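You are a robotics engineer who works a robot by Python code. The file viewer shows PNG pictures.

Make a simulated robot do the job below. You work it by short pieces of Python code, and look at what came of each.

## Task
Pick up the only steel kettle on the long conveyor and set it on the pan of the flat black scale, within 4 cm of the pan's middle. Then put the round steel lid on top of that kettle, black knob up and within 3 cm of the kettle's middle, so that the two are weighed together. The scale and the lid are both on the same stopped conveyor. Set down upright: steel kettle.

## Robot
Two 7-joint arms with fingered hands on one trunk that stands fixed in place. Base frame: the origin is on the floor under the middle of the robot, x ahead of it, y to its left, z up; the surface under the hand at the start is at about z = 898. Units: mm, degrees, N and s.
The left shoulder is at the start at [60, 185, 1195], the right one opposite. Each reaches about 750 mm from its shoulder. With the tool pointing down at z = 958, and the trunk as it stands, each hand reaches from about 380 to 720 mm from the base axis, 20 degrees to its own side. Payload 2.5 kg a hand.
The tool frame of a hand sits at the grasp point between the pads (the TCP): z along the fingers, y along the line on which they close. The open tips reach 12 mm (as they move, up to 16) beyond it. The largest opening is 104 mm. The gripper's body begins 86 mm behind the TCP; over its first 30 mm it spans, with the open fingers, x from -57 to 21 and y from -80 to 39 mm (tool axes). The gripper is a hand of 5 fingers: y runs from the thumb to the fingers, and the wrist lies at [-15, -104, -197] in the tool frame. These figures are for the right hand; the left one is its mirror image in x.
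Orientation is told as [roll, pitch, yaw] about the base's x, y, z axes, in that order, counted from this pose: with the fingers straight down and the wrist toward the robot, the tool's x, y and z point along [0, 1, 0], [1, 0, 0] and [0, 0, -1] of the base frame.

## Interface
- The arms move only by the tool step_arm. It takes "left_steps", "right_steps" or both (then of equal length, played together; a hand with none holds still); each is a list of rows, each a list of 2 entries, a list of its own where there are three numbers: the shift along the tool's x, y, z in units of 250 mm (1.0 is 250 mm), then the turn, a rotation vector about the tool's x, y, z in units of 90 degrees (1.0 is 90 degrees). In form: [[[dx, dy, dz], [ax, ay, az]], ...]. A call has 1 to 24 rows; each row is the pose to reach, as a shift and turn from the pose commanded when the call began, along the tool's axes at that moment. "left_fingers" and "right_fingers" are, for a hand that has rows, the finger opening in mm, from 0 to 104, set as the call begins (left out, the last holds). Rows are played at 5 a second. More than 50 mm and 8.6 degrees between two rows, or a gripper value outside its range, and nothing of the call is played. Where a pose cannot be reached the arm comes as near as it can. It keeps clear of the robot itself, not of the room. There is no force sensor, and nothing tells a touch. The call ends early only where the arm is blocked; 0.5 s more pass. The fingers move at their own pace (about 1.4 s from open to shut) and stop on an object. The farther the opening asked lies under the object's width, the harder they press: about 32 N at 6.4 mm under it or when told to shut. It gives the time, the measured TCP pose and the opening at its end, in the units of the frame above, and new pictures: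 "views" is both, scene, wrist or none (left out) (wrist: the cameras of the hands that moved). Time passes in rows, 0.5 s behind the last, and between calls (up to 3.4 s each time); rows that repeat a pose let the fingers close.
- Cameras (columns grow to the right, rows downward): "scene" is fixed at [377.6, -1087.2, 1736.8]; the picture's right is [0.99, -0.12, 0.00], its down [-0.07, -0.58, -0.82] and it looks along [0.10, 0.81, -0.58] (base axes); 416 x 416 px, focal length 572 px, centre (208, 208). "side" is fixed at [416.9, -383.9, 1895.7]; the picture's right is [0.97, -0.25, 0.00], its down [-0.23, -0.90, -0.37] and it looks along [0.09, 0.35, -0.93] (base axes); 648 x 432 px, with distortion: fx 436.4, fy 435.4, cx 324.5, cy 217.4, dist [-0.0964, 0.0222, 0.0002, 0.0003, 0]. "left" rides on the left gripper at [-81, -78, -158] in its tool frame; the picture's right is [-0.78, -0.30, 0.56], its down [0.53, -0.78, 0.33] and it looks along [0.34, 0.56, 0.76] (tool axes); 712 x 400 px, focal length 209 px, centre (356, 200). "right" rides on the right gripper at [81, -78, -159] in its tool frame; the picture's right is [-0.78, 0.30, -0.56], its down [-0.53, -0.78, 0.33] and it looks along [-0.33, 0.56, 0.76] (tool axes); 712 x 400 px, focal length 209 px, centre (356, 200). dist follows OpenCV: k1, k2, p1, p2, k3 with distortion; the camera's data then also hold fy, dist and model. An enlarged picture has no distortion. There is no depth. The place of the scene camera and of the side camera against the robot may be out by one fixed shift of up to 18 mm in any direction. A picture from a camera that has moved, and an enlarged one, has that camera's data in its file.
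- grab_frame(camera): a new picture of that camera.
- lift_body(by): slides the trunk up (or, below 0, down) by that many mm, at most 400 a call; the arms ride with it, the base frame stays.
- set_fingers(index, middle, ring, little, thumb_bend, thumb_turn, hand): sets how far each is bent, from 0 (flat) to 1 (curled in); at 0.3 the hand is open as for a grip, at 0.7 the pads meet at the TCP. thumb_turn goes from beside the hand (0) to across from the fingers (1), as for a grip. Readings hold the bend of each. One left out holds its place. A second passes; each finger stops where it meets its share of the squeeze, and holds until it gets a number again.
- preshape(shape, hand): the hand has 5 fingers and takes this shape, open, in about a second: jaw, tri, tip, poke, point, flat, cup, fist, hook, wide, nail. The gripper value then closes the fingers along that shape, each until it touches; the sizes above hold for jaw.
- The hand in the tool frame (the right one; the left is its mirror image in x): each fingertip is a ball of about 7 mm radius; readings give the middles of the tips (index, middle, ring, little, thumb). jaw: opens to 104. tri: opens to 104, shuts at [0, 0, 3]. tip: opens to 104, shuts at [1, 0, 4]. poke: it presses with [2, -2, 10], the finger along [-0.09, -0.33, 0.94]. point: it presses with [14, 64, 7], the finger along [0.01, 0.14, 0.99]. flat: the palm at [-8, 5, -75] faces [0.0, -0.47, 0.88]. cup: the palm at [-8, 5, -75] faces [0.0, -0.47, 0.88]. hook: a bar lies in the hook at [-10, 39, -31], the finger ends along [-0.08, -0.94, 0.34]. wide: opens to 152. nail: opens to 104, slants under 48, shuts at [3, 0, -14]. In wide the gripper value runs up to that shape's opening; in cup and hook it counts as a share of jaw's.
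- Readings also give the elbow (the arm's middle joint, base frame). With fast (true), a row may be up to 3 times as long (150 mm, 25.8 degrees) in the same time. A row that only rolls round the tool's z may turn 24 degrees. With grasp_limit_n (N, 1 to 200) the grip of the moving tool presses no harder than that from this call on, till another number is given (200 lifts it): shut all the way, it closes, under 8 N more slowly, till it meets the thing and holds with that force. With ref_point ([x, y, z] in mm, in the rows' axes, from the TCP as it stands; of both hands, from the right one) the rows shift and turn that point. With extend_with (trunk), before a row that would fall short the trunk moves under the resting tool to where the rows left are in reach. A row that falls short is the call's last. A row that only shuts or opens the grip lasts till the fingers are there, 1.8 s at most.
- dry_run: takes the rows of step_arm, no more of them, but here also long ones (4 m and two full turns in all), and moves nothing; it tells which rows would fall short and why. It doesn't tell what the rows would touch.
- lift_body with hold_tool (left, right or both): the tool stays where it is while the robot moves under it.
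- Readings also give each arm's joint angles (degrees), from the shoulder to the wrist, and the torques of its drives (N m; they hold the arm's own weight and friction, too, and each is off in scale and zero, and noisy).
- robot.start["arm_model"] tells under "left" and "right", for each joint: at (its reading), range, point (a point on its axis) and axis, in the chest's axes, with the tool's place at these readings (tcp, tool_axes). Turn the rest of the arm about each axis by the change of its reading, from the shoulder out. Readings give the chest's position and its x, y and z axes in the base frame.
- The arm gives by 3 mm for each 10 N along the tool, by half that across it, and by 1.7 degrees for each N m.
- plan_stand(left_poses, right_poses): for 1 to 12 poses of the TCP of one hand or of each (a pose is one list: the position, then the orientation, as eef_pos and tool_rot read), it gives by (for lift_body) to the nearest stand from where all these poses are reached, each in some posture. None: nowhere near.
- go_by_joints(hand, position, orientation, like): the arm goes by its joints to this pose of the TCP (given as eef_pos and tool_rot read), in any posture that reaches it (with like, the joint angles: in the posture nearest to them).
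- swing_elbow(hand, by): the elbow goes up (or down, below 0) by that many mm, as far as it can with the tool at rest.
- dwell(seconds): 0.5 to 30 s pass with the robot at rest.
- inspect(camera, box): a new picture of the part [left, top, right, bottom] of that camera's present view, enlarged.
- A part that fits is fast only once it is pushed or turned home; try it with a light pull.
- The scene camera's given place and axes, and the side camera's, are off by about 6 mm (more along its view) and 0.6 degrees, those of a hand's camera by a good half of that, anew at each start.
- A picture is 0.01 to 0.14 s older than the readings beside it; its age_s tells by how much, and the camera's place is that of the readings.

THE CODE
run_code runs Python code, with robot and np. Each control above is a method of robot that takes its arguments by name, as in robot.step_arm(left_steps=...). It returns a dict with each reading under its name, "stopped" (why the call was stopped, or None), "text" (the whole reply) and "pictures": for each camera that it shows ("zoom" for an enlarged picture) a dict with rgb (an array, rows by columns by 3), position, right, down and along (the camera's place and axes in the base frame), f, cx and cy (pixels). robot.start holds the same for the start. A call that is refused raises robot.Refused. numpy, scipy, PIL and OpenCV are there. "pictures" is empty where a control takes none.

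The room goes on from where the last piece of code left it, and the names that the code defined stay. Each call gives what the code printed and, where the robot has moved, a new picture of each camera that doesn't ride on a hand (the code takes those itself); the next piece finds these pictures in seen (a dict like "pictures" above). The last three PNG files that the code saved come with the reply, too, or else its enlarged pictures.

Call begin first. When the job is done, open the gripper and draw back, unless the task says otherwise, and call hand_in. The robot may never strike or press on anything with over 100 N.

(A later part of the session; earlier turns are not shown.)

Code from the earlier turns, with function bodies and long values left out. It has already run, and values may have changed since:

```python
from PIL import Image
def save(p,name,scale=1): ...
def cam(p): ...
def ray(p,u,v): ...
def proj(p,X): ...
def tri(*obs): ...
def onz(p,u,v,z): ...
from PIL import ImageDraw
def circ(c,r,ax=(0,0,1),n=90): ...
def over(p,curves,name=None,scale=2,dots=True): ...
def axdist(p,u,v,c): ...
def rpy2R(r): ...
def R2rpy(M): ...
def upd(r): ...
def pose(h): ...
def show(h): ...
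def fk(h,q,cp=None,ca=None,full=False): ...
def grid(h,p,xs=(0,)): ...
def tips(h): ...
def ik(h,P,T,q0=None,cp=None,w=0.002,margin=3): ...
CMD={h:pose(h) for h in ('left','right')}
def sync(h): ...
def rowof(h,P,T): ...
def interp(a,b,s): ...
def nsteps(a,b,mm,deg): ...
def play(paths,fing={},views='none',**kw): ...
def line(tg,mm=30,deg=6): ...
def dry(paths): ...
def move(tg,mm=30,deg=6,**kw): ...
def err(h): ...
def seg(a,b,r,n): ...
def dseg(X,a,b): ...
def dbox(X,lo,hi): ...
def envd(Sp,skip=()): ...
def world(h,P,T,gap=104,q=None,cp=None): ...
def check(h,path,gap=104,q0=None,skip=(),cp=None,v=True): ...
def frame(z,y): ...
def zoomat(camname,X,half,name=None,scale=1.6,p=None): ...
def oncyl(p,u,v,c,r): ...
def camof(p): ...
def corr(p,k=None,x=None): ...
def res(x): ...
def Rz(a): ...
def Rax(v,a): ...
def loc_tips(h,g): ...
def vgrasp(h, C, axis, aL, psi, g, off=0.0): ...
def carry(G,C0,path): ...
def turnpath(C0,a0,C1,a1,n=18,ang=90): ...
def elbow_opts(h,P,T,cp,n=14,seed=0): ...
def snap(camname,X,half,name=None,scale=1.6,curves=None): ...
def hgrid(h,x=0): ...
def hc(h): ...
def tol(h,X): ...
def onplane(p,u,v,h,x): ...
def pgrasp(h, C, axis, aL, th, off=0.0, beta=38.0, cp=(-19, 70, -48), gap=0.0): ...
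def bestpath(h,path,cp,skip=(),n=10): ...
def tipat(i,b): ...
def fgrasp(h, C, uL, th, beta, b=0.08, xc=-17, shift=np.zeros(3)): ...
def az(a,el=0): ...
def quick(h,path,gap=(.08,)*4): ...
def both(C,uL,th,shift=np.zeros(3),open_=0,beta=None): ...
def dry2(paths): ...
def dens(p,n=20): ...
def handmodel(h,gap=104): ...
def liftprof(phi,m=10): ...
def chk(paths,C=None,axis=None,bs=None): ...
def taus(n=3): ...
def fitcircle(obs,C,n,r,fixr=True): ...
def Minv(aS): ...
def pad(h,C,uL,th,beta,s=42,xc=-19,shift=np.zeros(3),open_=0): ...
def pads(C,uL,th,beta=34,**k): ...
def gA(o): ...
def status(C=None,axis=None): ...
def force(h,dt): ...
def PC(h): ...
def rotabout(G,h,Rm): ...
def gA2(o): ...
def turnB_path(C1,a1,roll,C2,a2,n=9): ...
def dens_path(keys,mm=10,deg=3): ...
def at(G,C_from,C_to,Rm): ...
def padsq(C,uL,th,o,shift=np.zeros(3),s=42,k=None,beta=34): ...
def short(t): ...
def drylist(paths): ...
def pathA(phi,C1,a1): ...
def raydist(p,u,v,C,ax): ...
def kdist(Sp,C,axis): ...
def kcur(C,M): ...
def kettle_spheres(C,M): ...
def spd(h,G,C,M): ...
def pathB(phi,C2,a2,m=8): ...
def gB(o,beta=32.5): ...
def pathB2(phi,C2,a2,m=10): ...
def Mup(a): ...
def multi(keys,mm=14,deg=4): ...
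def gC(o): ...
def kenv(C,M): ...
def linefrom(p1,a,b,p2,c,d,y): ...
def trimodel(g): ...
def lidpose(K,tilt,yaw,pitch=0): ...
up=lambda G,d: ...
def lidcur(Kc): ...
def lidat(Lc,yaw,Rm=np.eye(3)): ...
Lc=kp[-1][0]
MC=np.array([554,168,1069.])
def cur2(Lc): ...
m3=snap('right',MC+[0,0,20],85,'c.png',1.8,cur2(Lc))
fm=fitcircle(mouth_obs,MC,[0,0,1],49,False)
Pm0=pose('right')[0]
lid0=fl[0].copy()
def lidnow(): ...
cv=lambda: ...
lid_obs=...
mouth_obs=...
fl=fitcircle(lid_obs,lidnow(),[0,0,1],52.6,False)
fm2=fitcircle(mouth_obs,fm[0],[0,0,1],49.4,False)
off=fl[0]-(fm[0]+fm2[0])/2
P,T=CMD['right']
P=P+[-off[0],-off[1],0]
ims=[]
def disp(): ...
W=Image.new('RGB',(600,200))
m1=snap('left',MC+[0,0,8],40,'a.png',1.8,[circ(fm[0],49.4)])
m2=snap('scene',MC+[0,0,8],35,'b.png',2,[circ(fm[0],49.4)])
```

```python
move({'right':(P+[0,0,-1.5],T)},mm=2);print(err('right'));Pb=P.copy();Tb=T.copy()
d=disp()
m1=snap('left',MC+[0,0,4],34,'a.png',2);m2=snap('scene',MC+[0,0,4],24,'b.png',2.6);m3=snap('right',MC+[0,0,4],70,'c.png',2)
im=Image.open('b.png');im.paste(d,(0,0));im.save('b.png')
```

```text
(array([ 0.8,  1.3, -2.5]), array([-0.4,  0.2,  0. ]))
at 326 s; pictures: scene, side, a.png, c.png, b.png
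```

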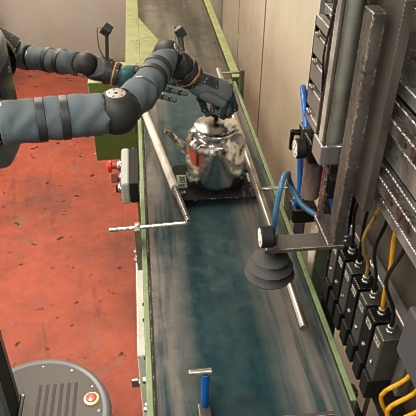

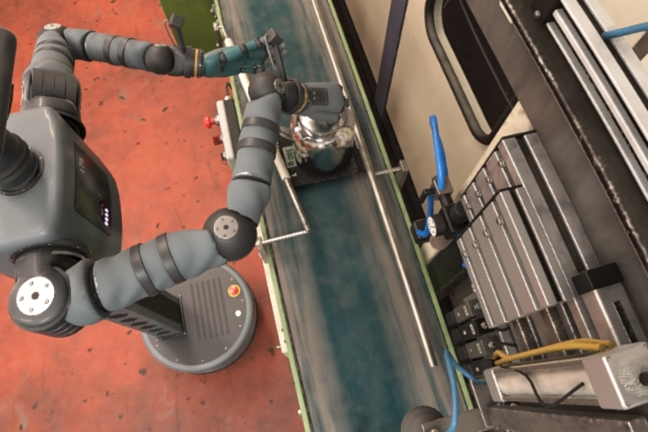

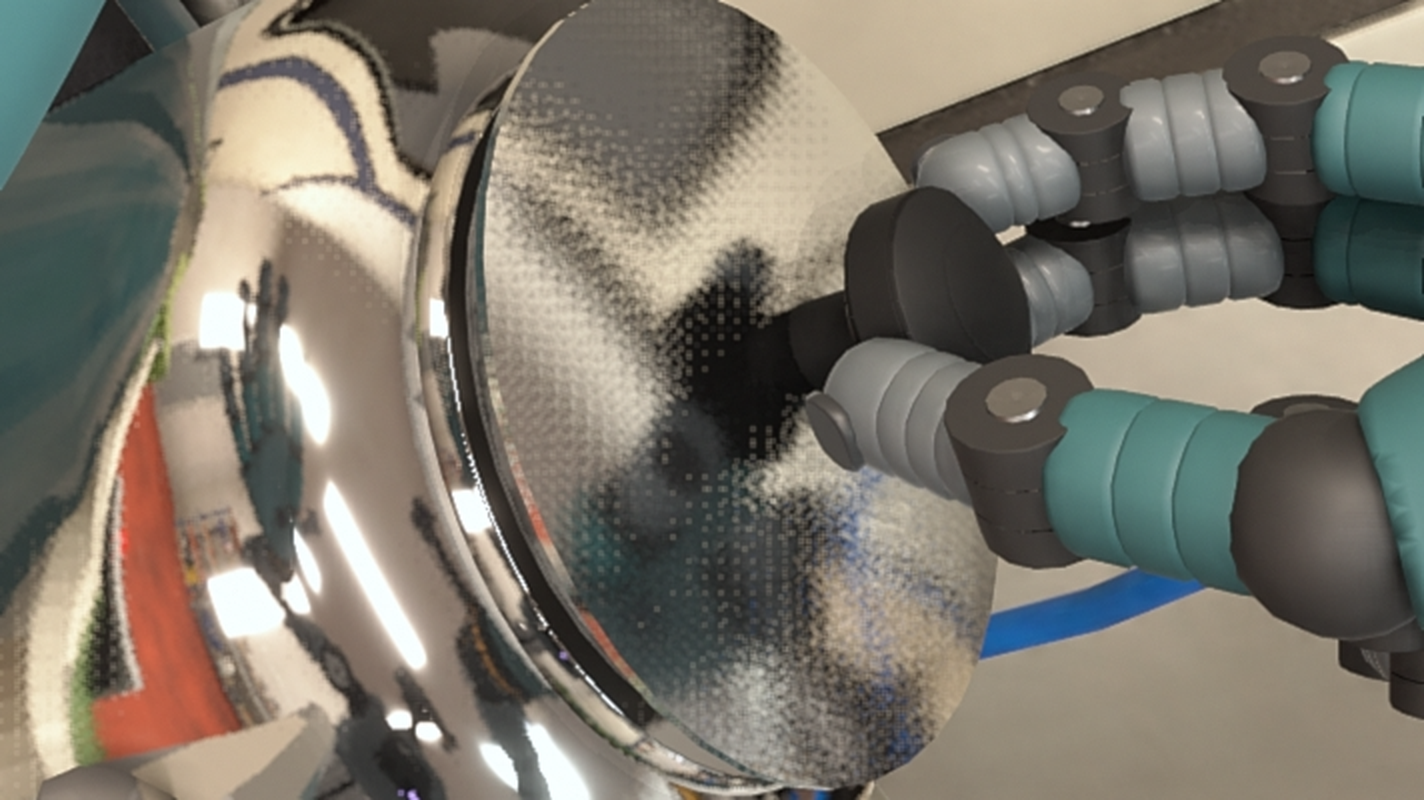

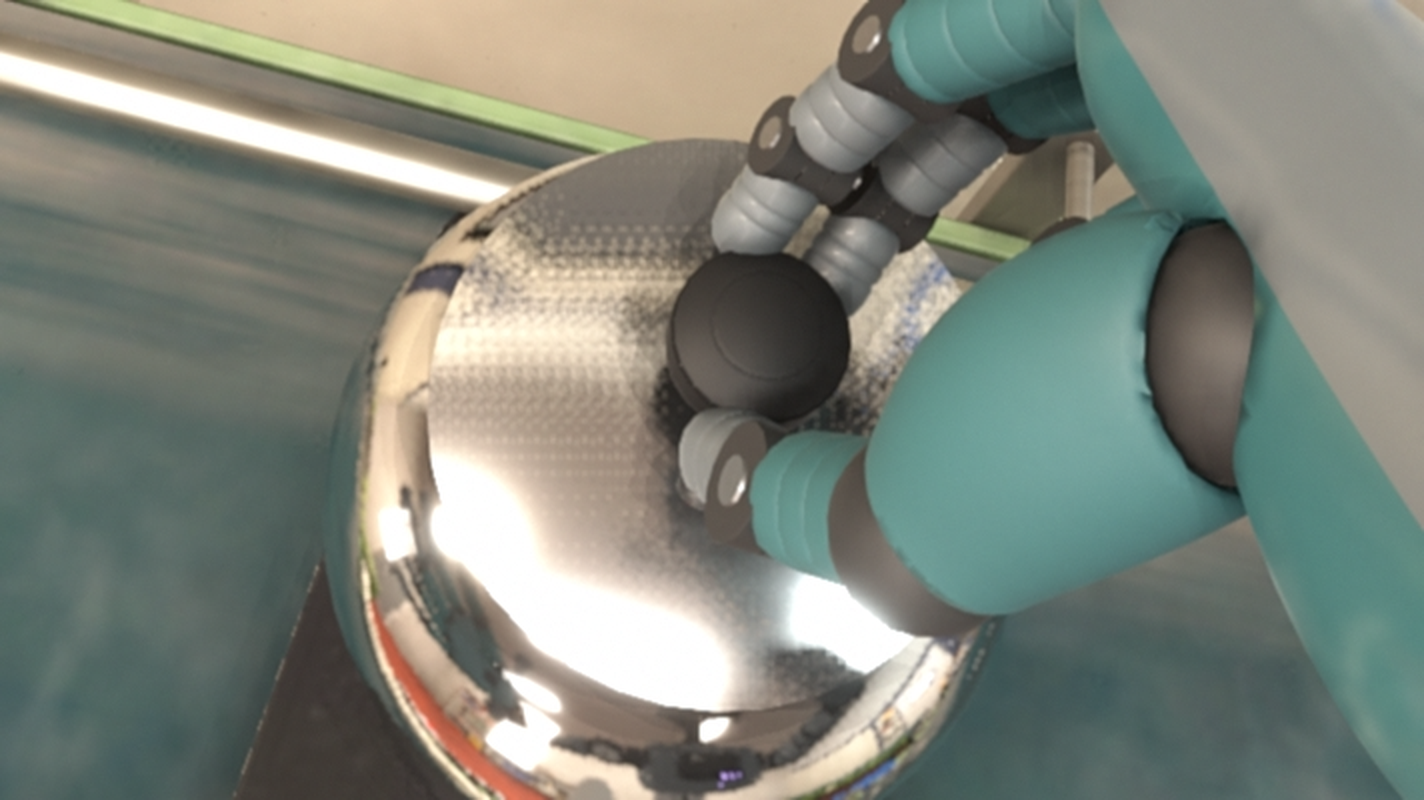

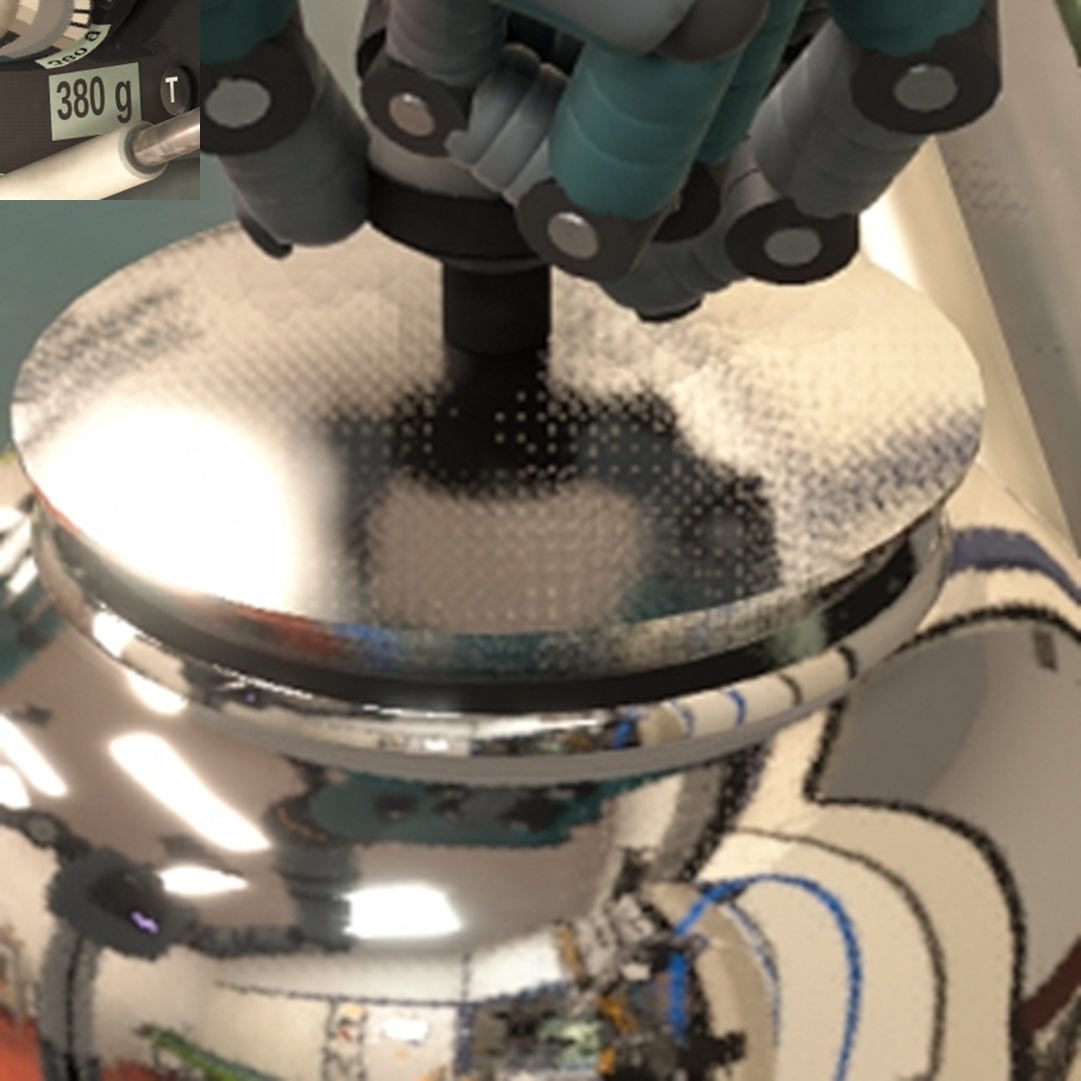

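```python
show('right'); show('left')
print(Pb, CMD['right'])
snap('left',np.array([554,170,1072]),90,'a.png')
snap('scene',np.array([554,170,1072]),90,'b.png')
disp().save('c.png')
```

```text
right pos [551.5, 168.5, 1109.9] rot [22.6, 0.1, -8.0] gap 22.1 bend [0.63, 0.63, 1.0, 1.0, 0.6, 1.0] 
  q [88.1, -5.0, -85.3, 65.6, 51.5, -67.8, 91.8] tau [11.11, 0.28, 3.72, 0.16, -0.6, 0.56, -0.04] elbow [326.7, -143.6, 1275.3] stopped None chest [5.1, 2.6, 1279.7]
left pos [447.3, 242.7, 1142.8] rot [-80.4, 14.1, 45.2] gap 0.0 bend [0.0, 0.0, 0.0, 0.0, 0.32, 0.0] 
  q [-35.1, 64.2, 21.3, 135.8, 15.6, -29.8, 146.2] tau [3.98, 5.48, 5.03, 3.0, -0.72, 0.58, -0.18] elbow [12.4, 431.8, 1177.7] stopped None chest [5.1, 2.6, 1279.7]
[ 550.70918144  167.1558031  1113.94561553] (array([ 550.70918144,  167.1558031 , 1112.44561553]), array([[ 1.28109515e-01,  9.90268069e-01,  5.43792628e-02],
       [ 9.11546563e-01, -1.39173101e-01,  3.86928560e-01],
       [ 3.90731128e-01,  8.67597391e-17, -9.20504853e-01]]))
at 326 s; pictures: a.png, b.png, c.png
```

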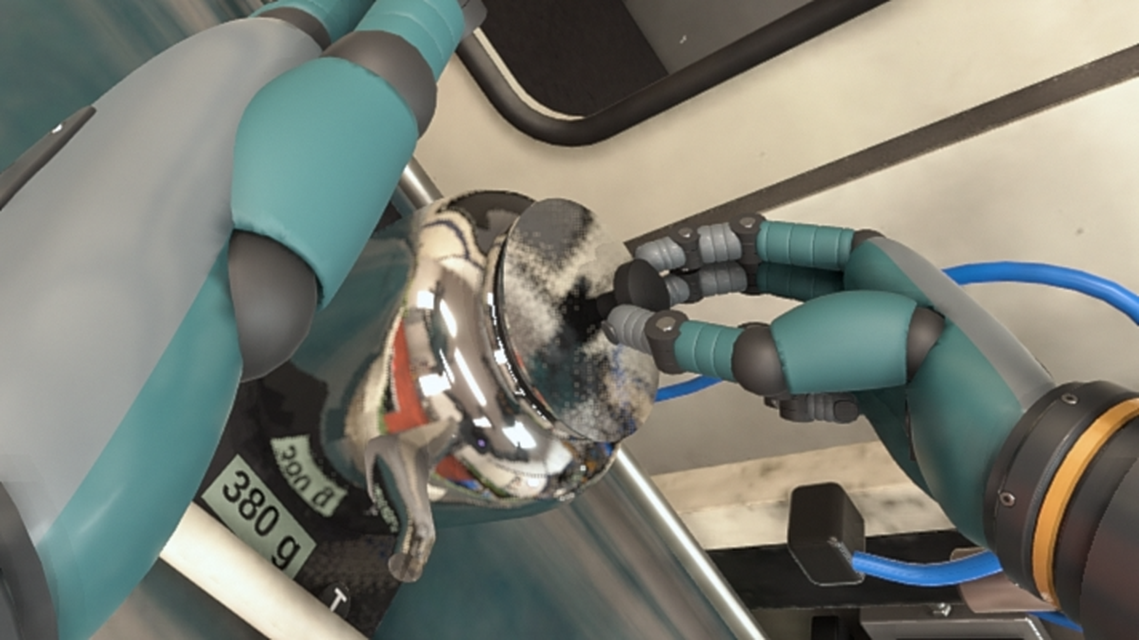

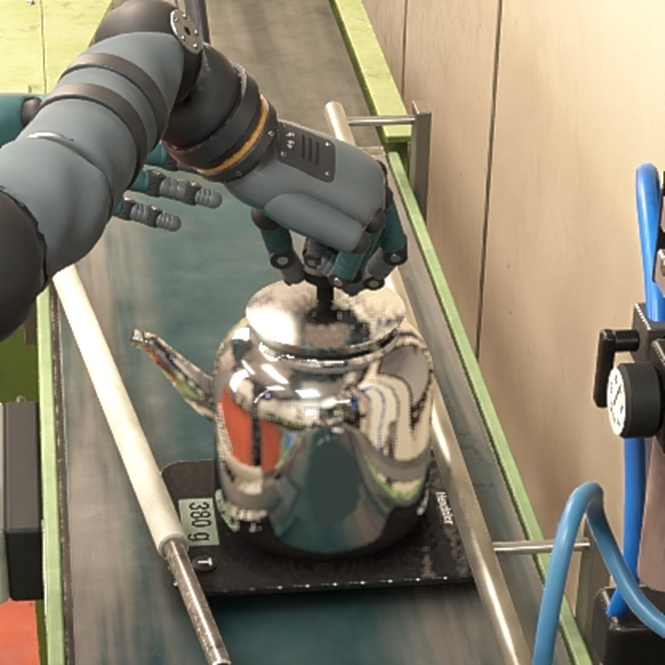

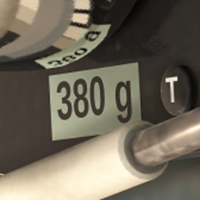

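```python
zl=snap('left',np.array([554,170,1072]),40,'a.png',scale=1.6)
zc=snap('scene',np.array([554,170,1072]),35,'b.png',scale=1.4)
zr=snap('right',np.array([554,170,1072]),70,'c.png',scale=1.6)
```

```text
at 326 s; pictures: a.png, b.png, c.png
```

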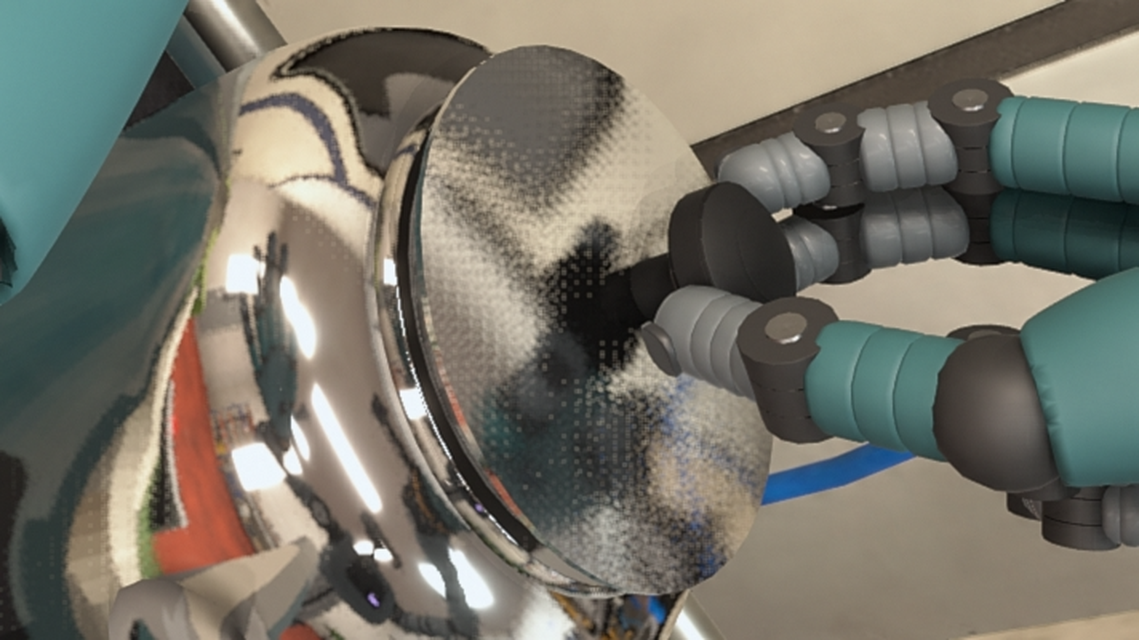

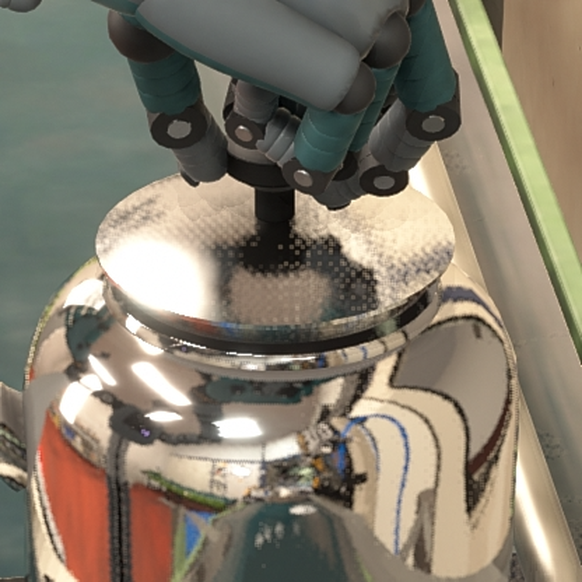

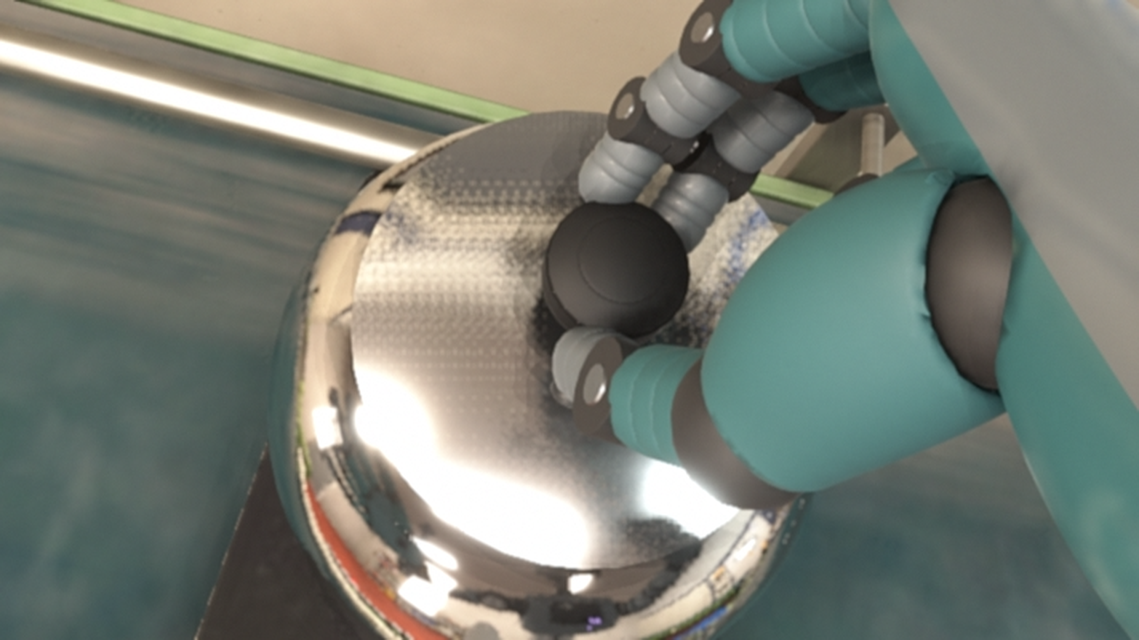

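```python
def trial(dx,dy,dz=-5.5):
    a=(Pb+np.array([dx,dy,-1.0]),Tb); b=(Pb+np.array([dx,dy,dz]),Tb)
    cur=CMD['right']; u=(np.array([cur[0][0],cur[0][1],a[0][2]]),Tb)
    play({'right':[u,a,a,((a[0]+b[0])/2,Tb),b,b,b]})
    im=disp(); p=pose('right')[0]
    d=ImageDraw.Draw(im); d.text((4,4),f'{dx},{dy},{dz}',fill='yellow')
    print(dx,dy,dz,np.round(p,1))
    return im
def mont(ims,name,cols=4):
    W=200;rows=(len(ims)+cols-1)//cols
    M=Image.new('RGB',(W*cols,W*rows))
    for i,m in enumerate(ims): M.paste(m,((i%cols)*W,(i//cols)*W))
    M.save(name)
ims=[trial(-1,2),trial(-1,-2),trial(-1,0),trial(-1,4)]
mont(ims,'c.png')
snap('scene',np.array([554,170,1072]),35,'b.png',scale=1.4)
snap('left',np.array([554,170,1072]),40,'a.png',scale=1.6)
cur=CMD['right'];play({'right':[(np.array([cur[0][0],cur[0][1],Pb[2]-1]),Tb)]*2});
```

```text
-1 2 -5.5 [ 551.4  169.2 1106.4]
-1 -2 -5.5 [ 550.3  167.1 1106.7]
-1 0 -5.5 [ 550.7  167.5 1106.7]
-1 4 -5.5 [ 551.6  170.6 1107.5]
at 333 s; pictures: scene, side, c.png, b.png, a.png
```

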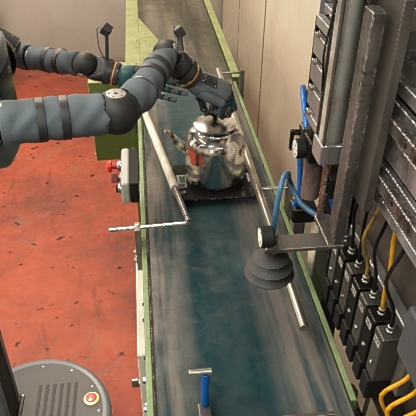

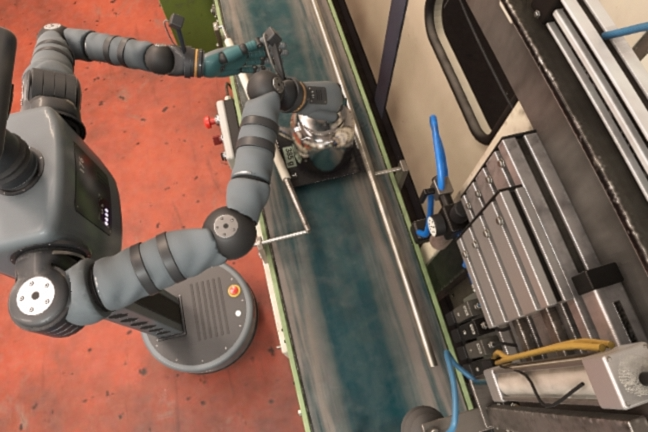

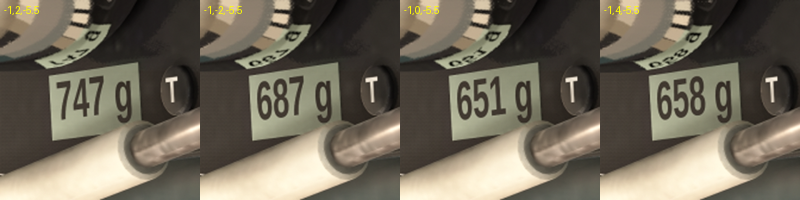

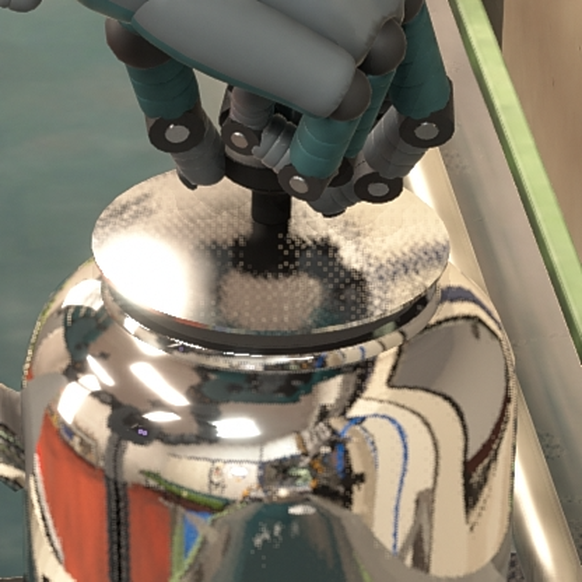

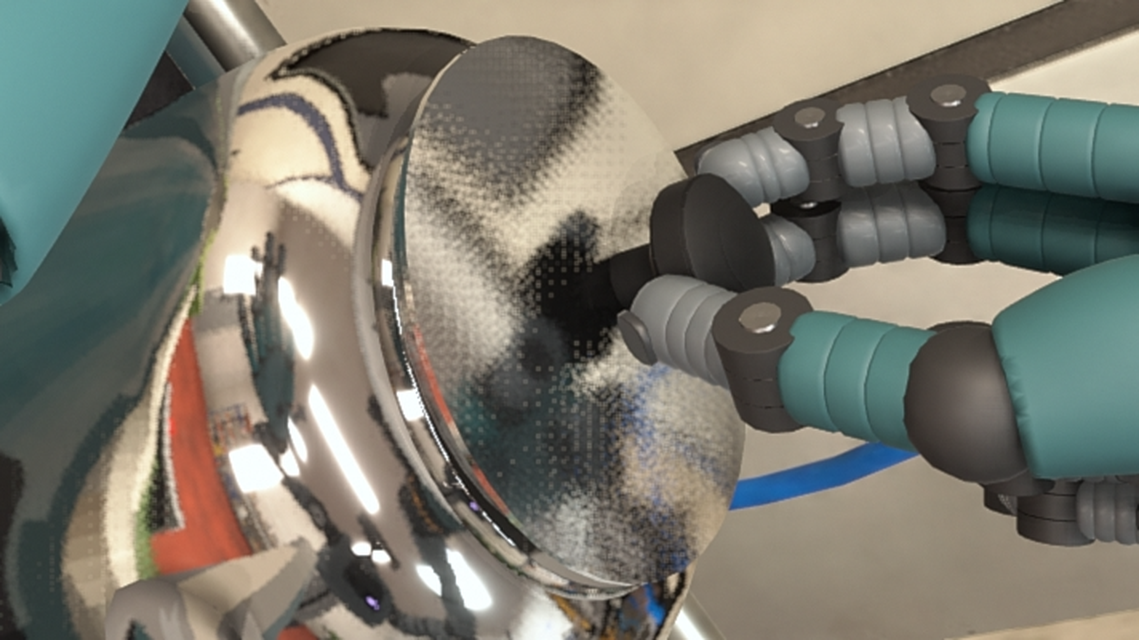

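```python
ims=[trial(-4,0,-5),trial(-4,-3,-5),trial(-1,-5,-5),trial(2.5,-2,-5),trial(2.5,2,-5)]
mont(ims,'c.png',5)
snap('scene',np.array([554,170,1072]),35,'b.png',scale=1.4)
snap('left',np.array([554,170,1072]),40,'a.png',scale=1.6)
cur=CMD['right'];play({'right':[(np.array([cur[0][0],cur[0][1],Pb[2]-1]),Tb)]*2});
```

```text
-4 0 -5 [ 546.8  166.8 1107.5]
-4 -3 -5 [ 549.1  165.1 1107.1]
-1 -5 -5 [ 550.7  161.9 1107.5]
2.5 -2 -5 [ 553.1  166.4 1106.5]
2.5 2 -5 [ 555.3  169.6 1107. ]
at 341 s; pictures: scene, side, c.png, b.png, a.png
```

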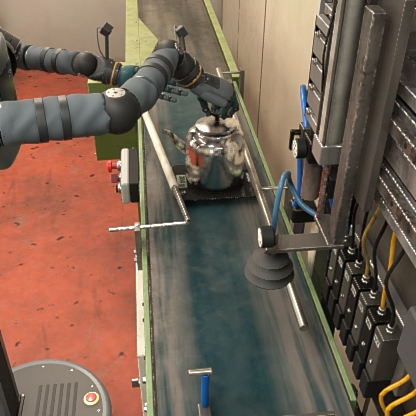

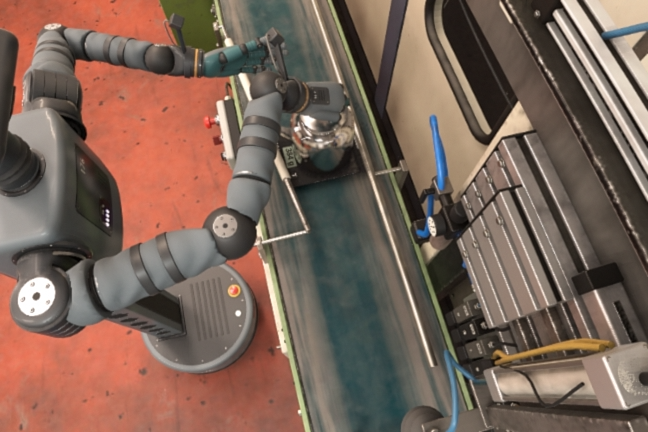

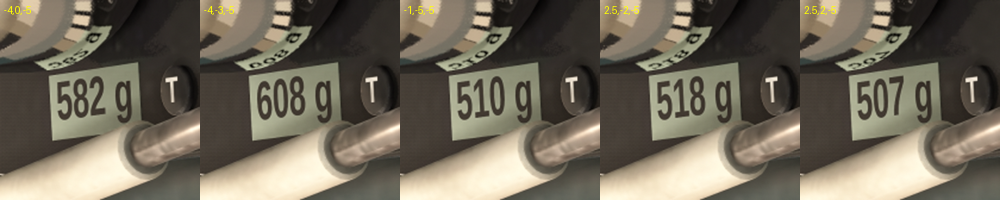

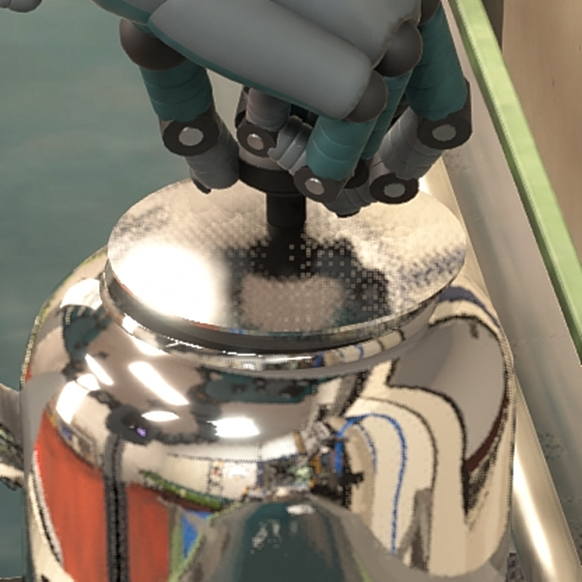

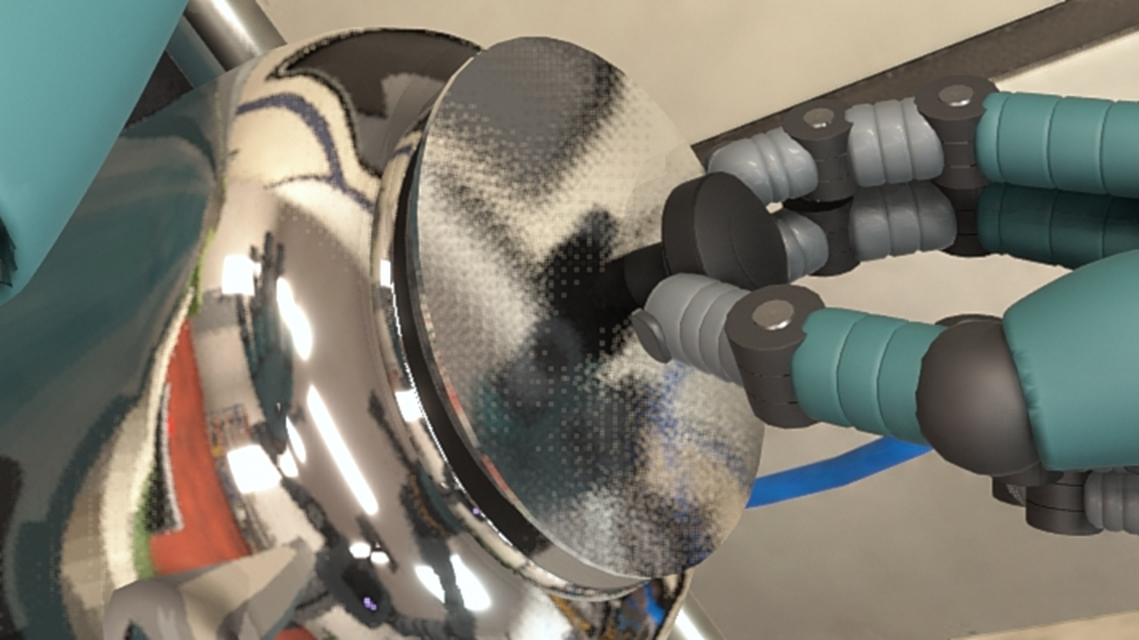

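```python
im=trial(-0.5,0.5,-4.5)
im.save('c.png')
print(tips('right'))
show('right')
zc=snap('scene',np.array([554,170,1072]),35,'b.png',scale=1.4)
zl=snap('left',np.array([554,170,1072]),40,'a.png',scale=1.6)
```

```text
-0.5 0.5 -4.5 [ 550.1  169.2 1108.4]
[[ 567.88759247  176.61048602 1108.52748023]
 [ 564.72664042  160.46248402 1101.94034021]
 [ 540.01736769  121.35395187 1159.53126445]
 [ 536.59780504  109.08364639 1159.17602545]
 [ 529.18071106  173.44838786 1105.74207769]]
right pos [550.1, 169.2, 1108.4] rot [22.5, 0.1, -7.9] gap 21.9 bend [0.62, 0.64, 1.0, 1.0, 0.6, 1.0] 
  q [88.4, -4.9, -85.5, 65.9, 51.8, -68.0, 92.1] tau [11.35, -0.67, 3.72, -0.01, -0.56, 0.44, -0.05] elbow [325.5, -140.9, 1271.5] stopped None chest [3.9, 2.8, 1277.3]
at 343 s; pictures: scene, side, c.png, b.png, a.png
```

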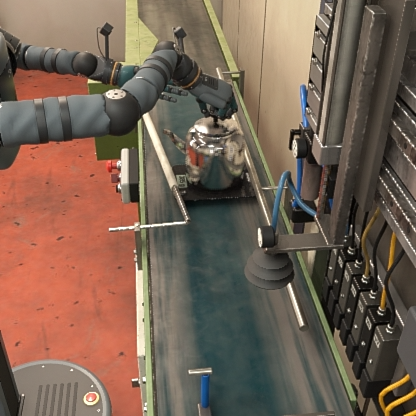

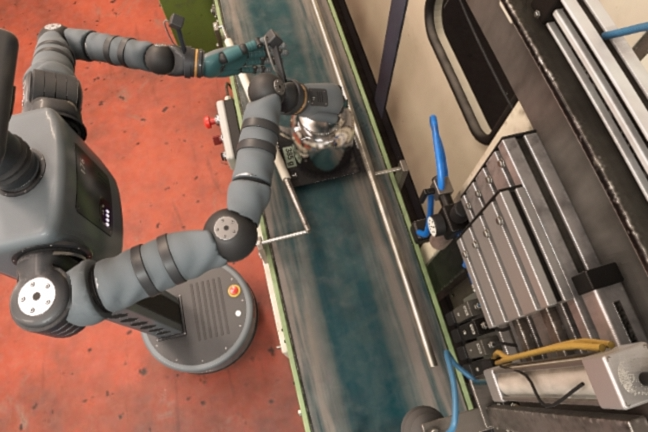

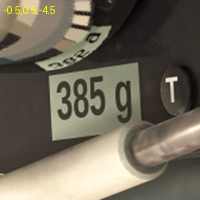

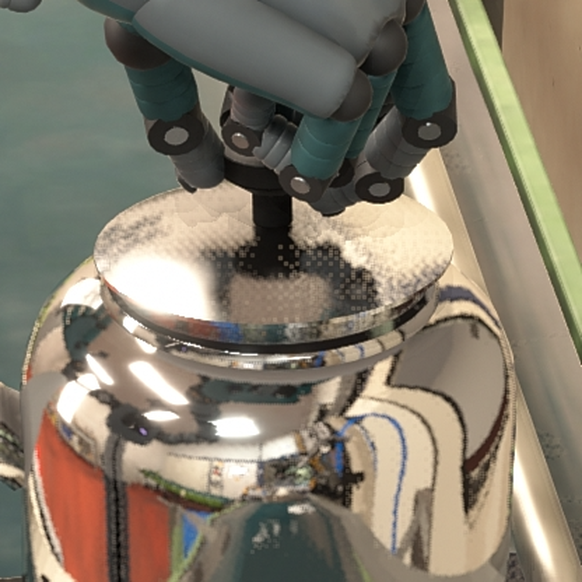

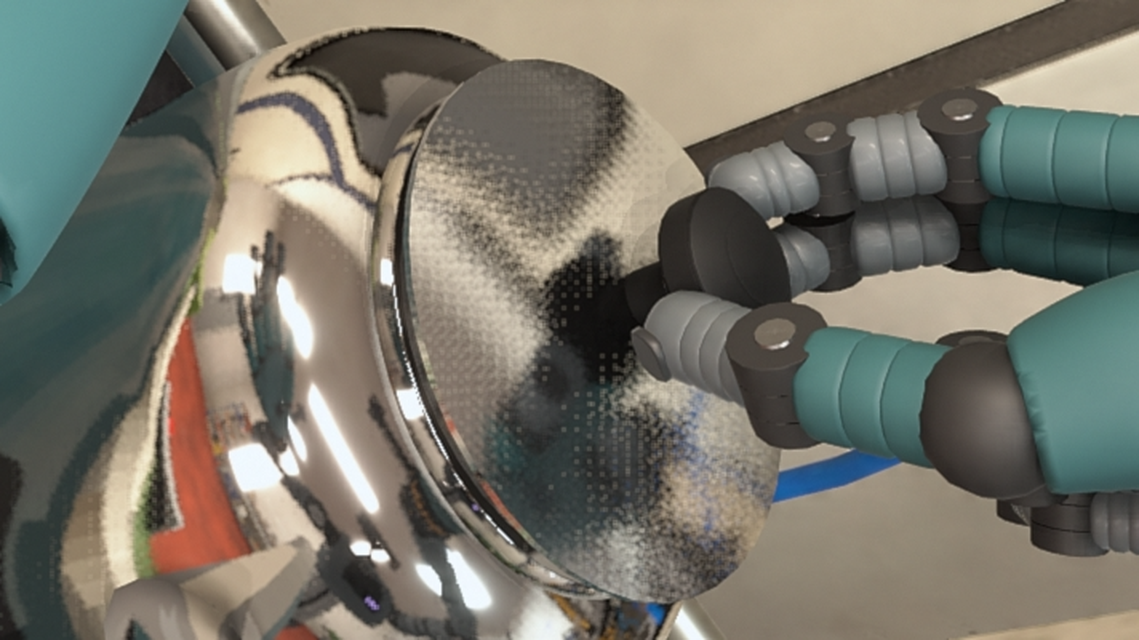

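```python
ims=[]
for dz in (-6,-7.5):
    b=(Pb+np.array([-0.5,0.5,dz]),Tb); play({'right':[b]*3}); im=disp(); ImageDraw.Draw(im).text((4,4),str(dz),fill='yellow'); ims.append(im); print(np.round(pose('right')[0],1))
mont(ims,'c.png',2)
zc=snap('scene',np.array([554,170,1072]),35,'b.png',scale=1.4)
zl=snap('left',np.array([554,170,1072]),40,'a.png',scale=1.6)
```

```text
[ 550.3  168.5 1107.7]
[ 551.2  168.  1106. ]
at 344 s; pictures: scene, side, c.png, b.png, a.png
```

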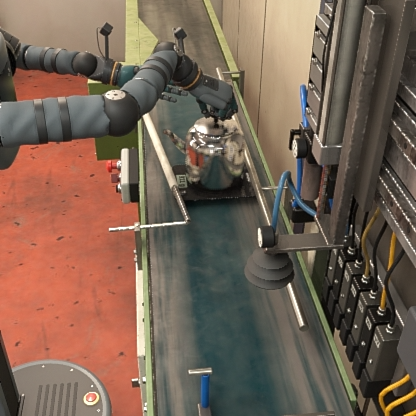

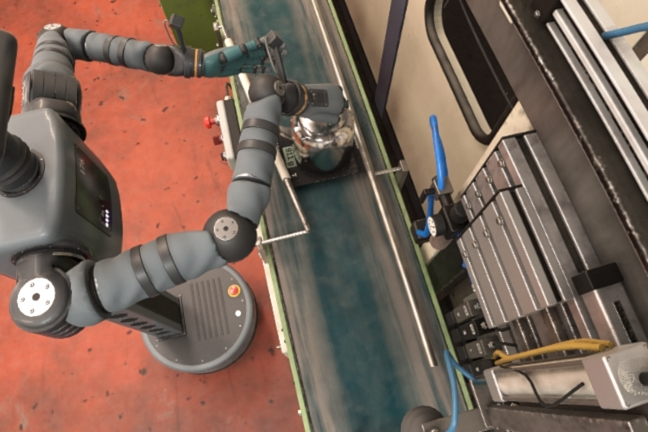

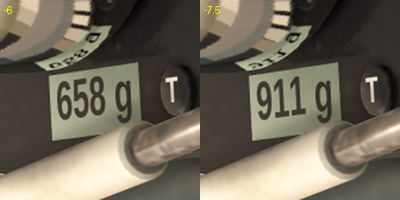

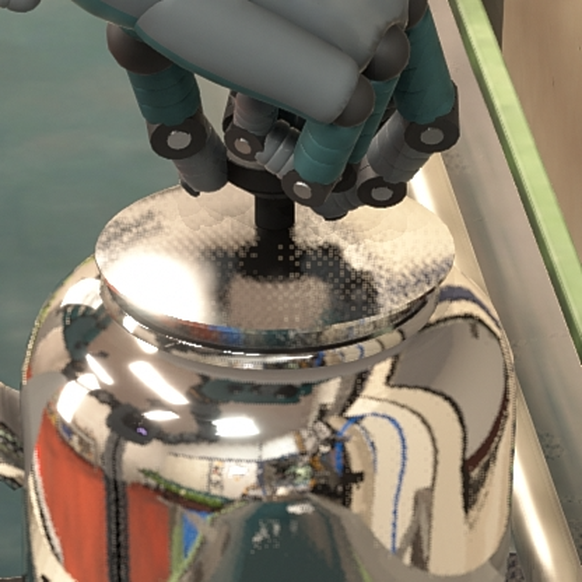

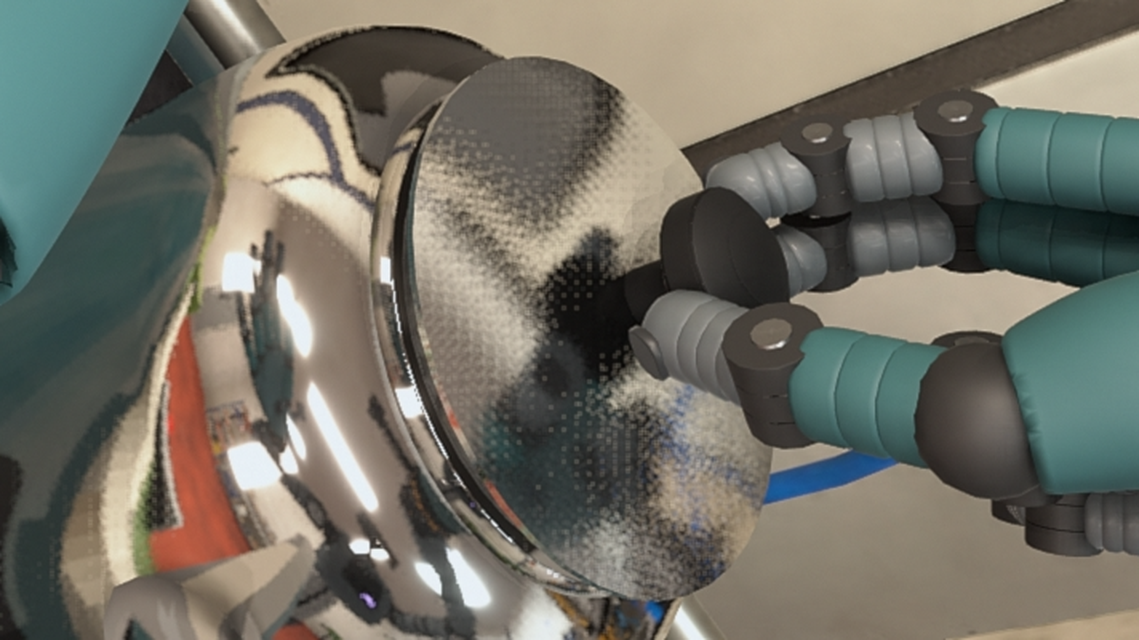

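```python
def trial2(dx,dy,dzs=(-4,-5.5),lift=-1.0):
    cur=CMD['right']; u=(np.array([cur[0][0],cur[0][1],Pb[2]+lift]),Tb); a=(Pb+np.array([dx,dy,lift]),Tb)
    play({'right':[u,u,a,a,a]}); print('up',np.round(pose('right')[0],1))
    ims=[];Z=[]
    z=snap('scene',np.array([554,170,1072]),30);Z.append(Image.fromarray(z['rgb']))
    for dz in dzs:
        b=(Pb+np.array([dx,dy,dz]),Tb); play({'right':[b]*3}); im=disp(); ImageDraw.Draw(im).text((4,4),str(dz),fill='yellow'); ims.append(im); print(dz,np.round(pose('right')[0],1))
        z=snap('scene',np.array([554,170,1072]),30);Z.append(Image.fromarray(z['rgb']))
    mont(ims,'c.png',len(ims))
    M=Image.new('RGB',(416*len(Z),416))
    for i,m in enumerate(Z):M.paste(m,(416*i,0))
    M.save('b.png')
    return z
zc=trial2(0,3)
zl=snap('left',np.array([554,170,1072]),40,'a.png',scale=1.6)
```

```text
up [ 551.4  170.5 1110.5]
-4 [ 552.1  171.2 1108. ]
-5.5 [ 551.4  170.2 1106.3]
at 347 s; pictures: scene, side, c.png, b.png, a.png
```

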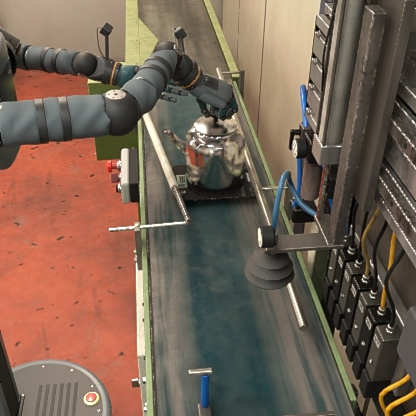

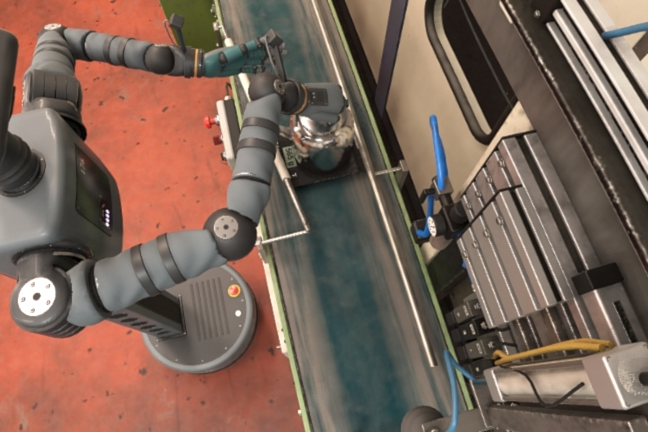

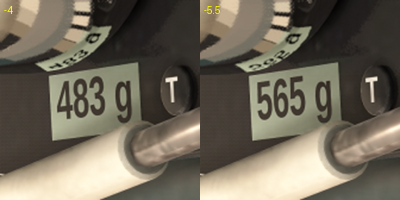

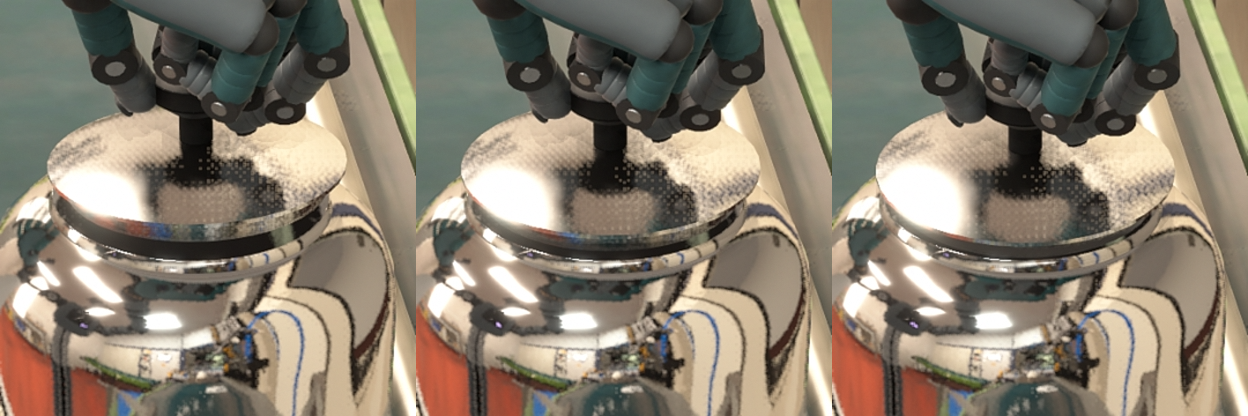

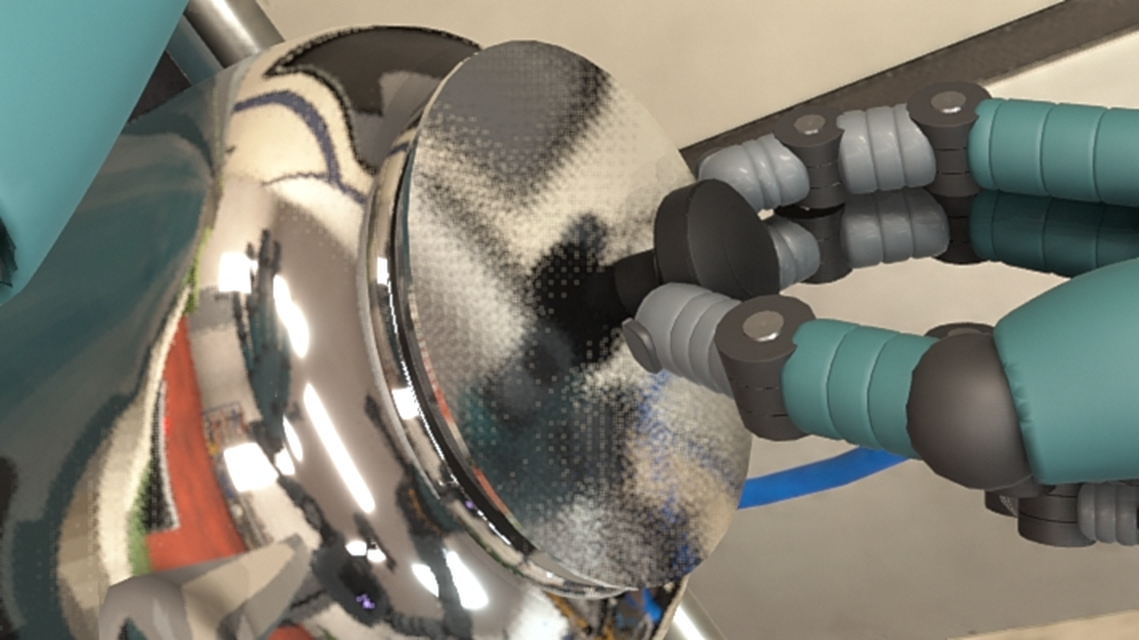

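```python
def down(dx,dy,dzs):
    ims=[];Z=[]
    for dz in dzs:
        b=(Pb+np.array([dx,dy,dz]),Tb); play({'right':[b]*3}); im=disp(); ImageDraw.Draw(im).text((4,4),str(dz),fill='yellow'); ims.append(im); print(dz,np.round(pose('right')[0],1))
        z=snap('scene',np.array([554,170,1072]),30);Z.append(Image.fromarray(z['rgb']))
    mont(ims,'c.png',len(ims))
    M=Image.new('RGB',(416*len(Z),416))
    for i,m in enumerate(Z):M.paste(m,(416*i,0))
    M.save('b.png')
    return z
zc=down(0,3,(-7,-8.5))
zl=snap('left',np.array([554,170,1072]),40,'a.png',scale=1.6)
```

```text
-7 [ 551.7  170.7 1106.1]
-8.5 [ 552.4  171.1 1106.2]
at 348 s; pictures: scene, side, c.png, b.png, a.png
```

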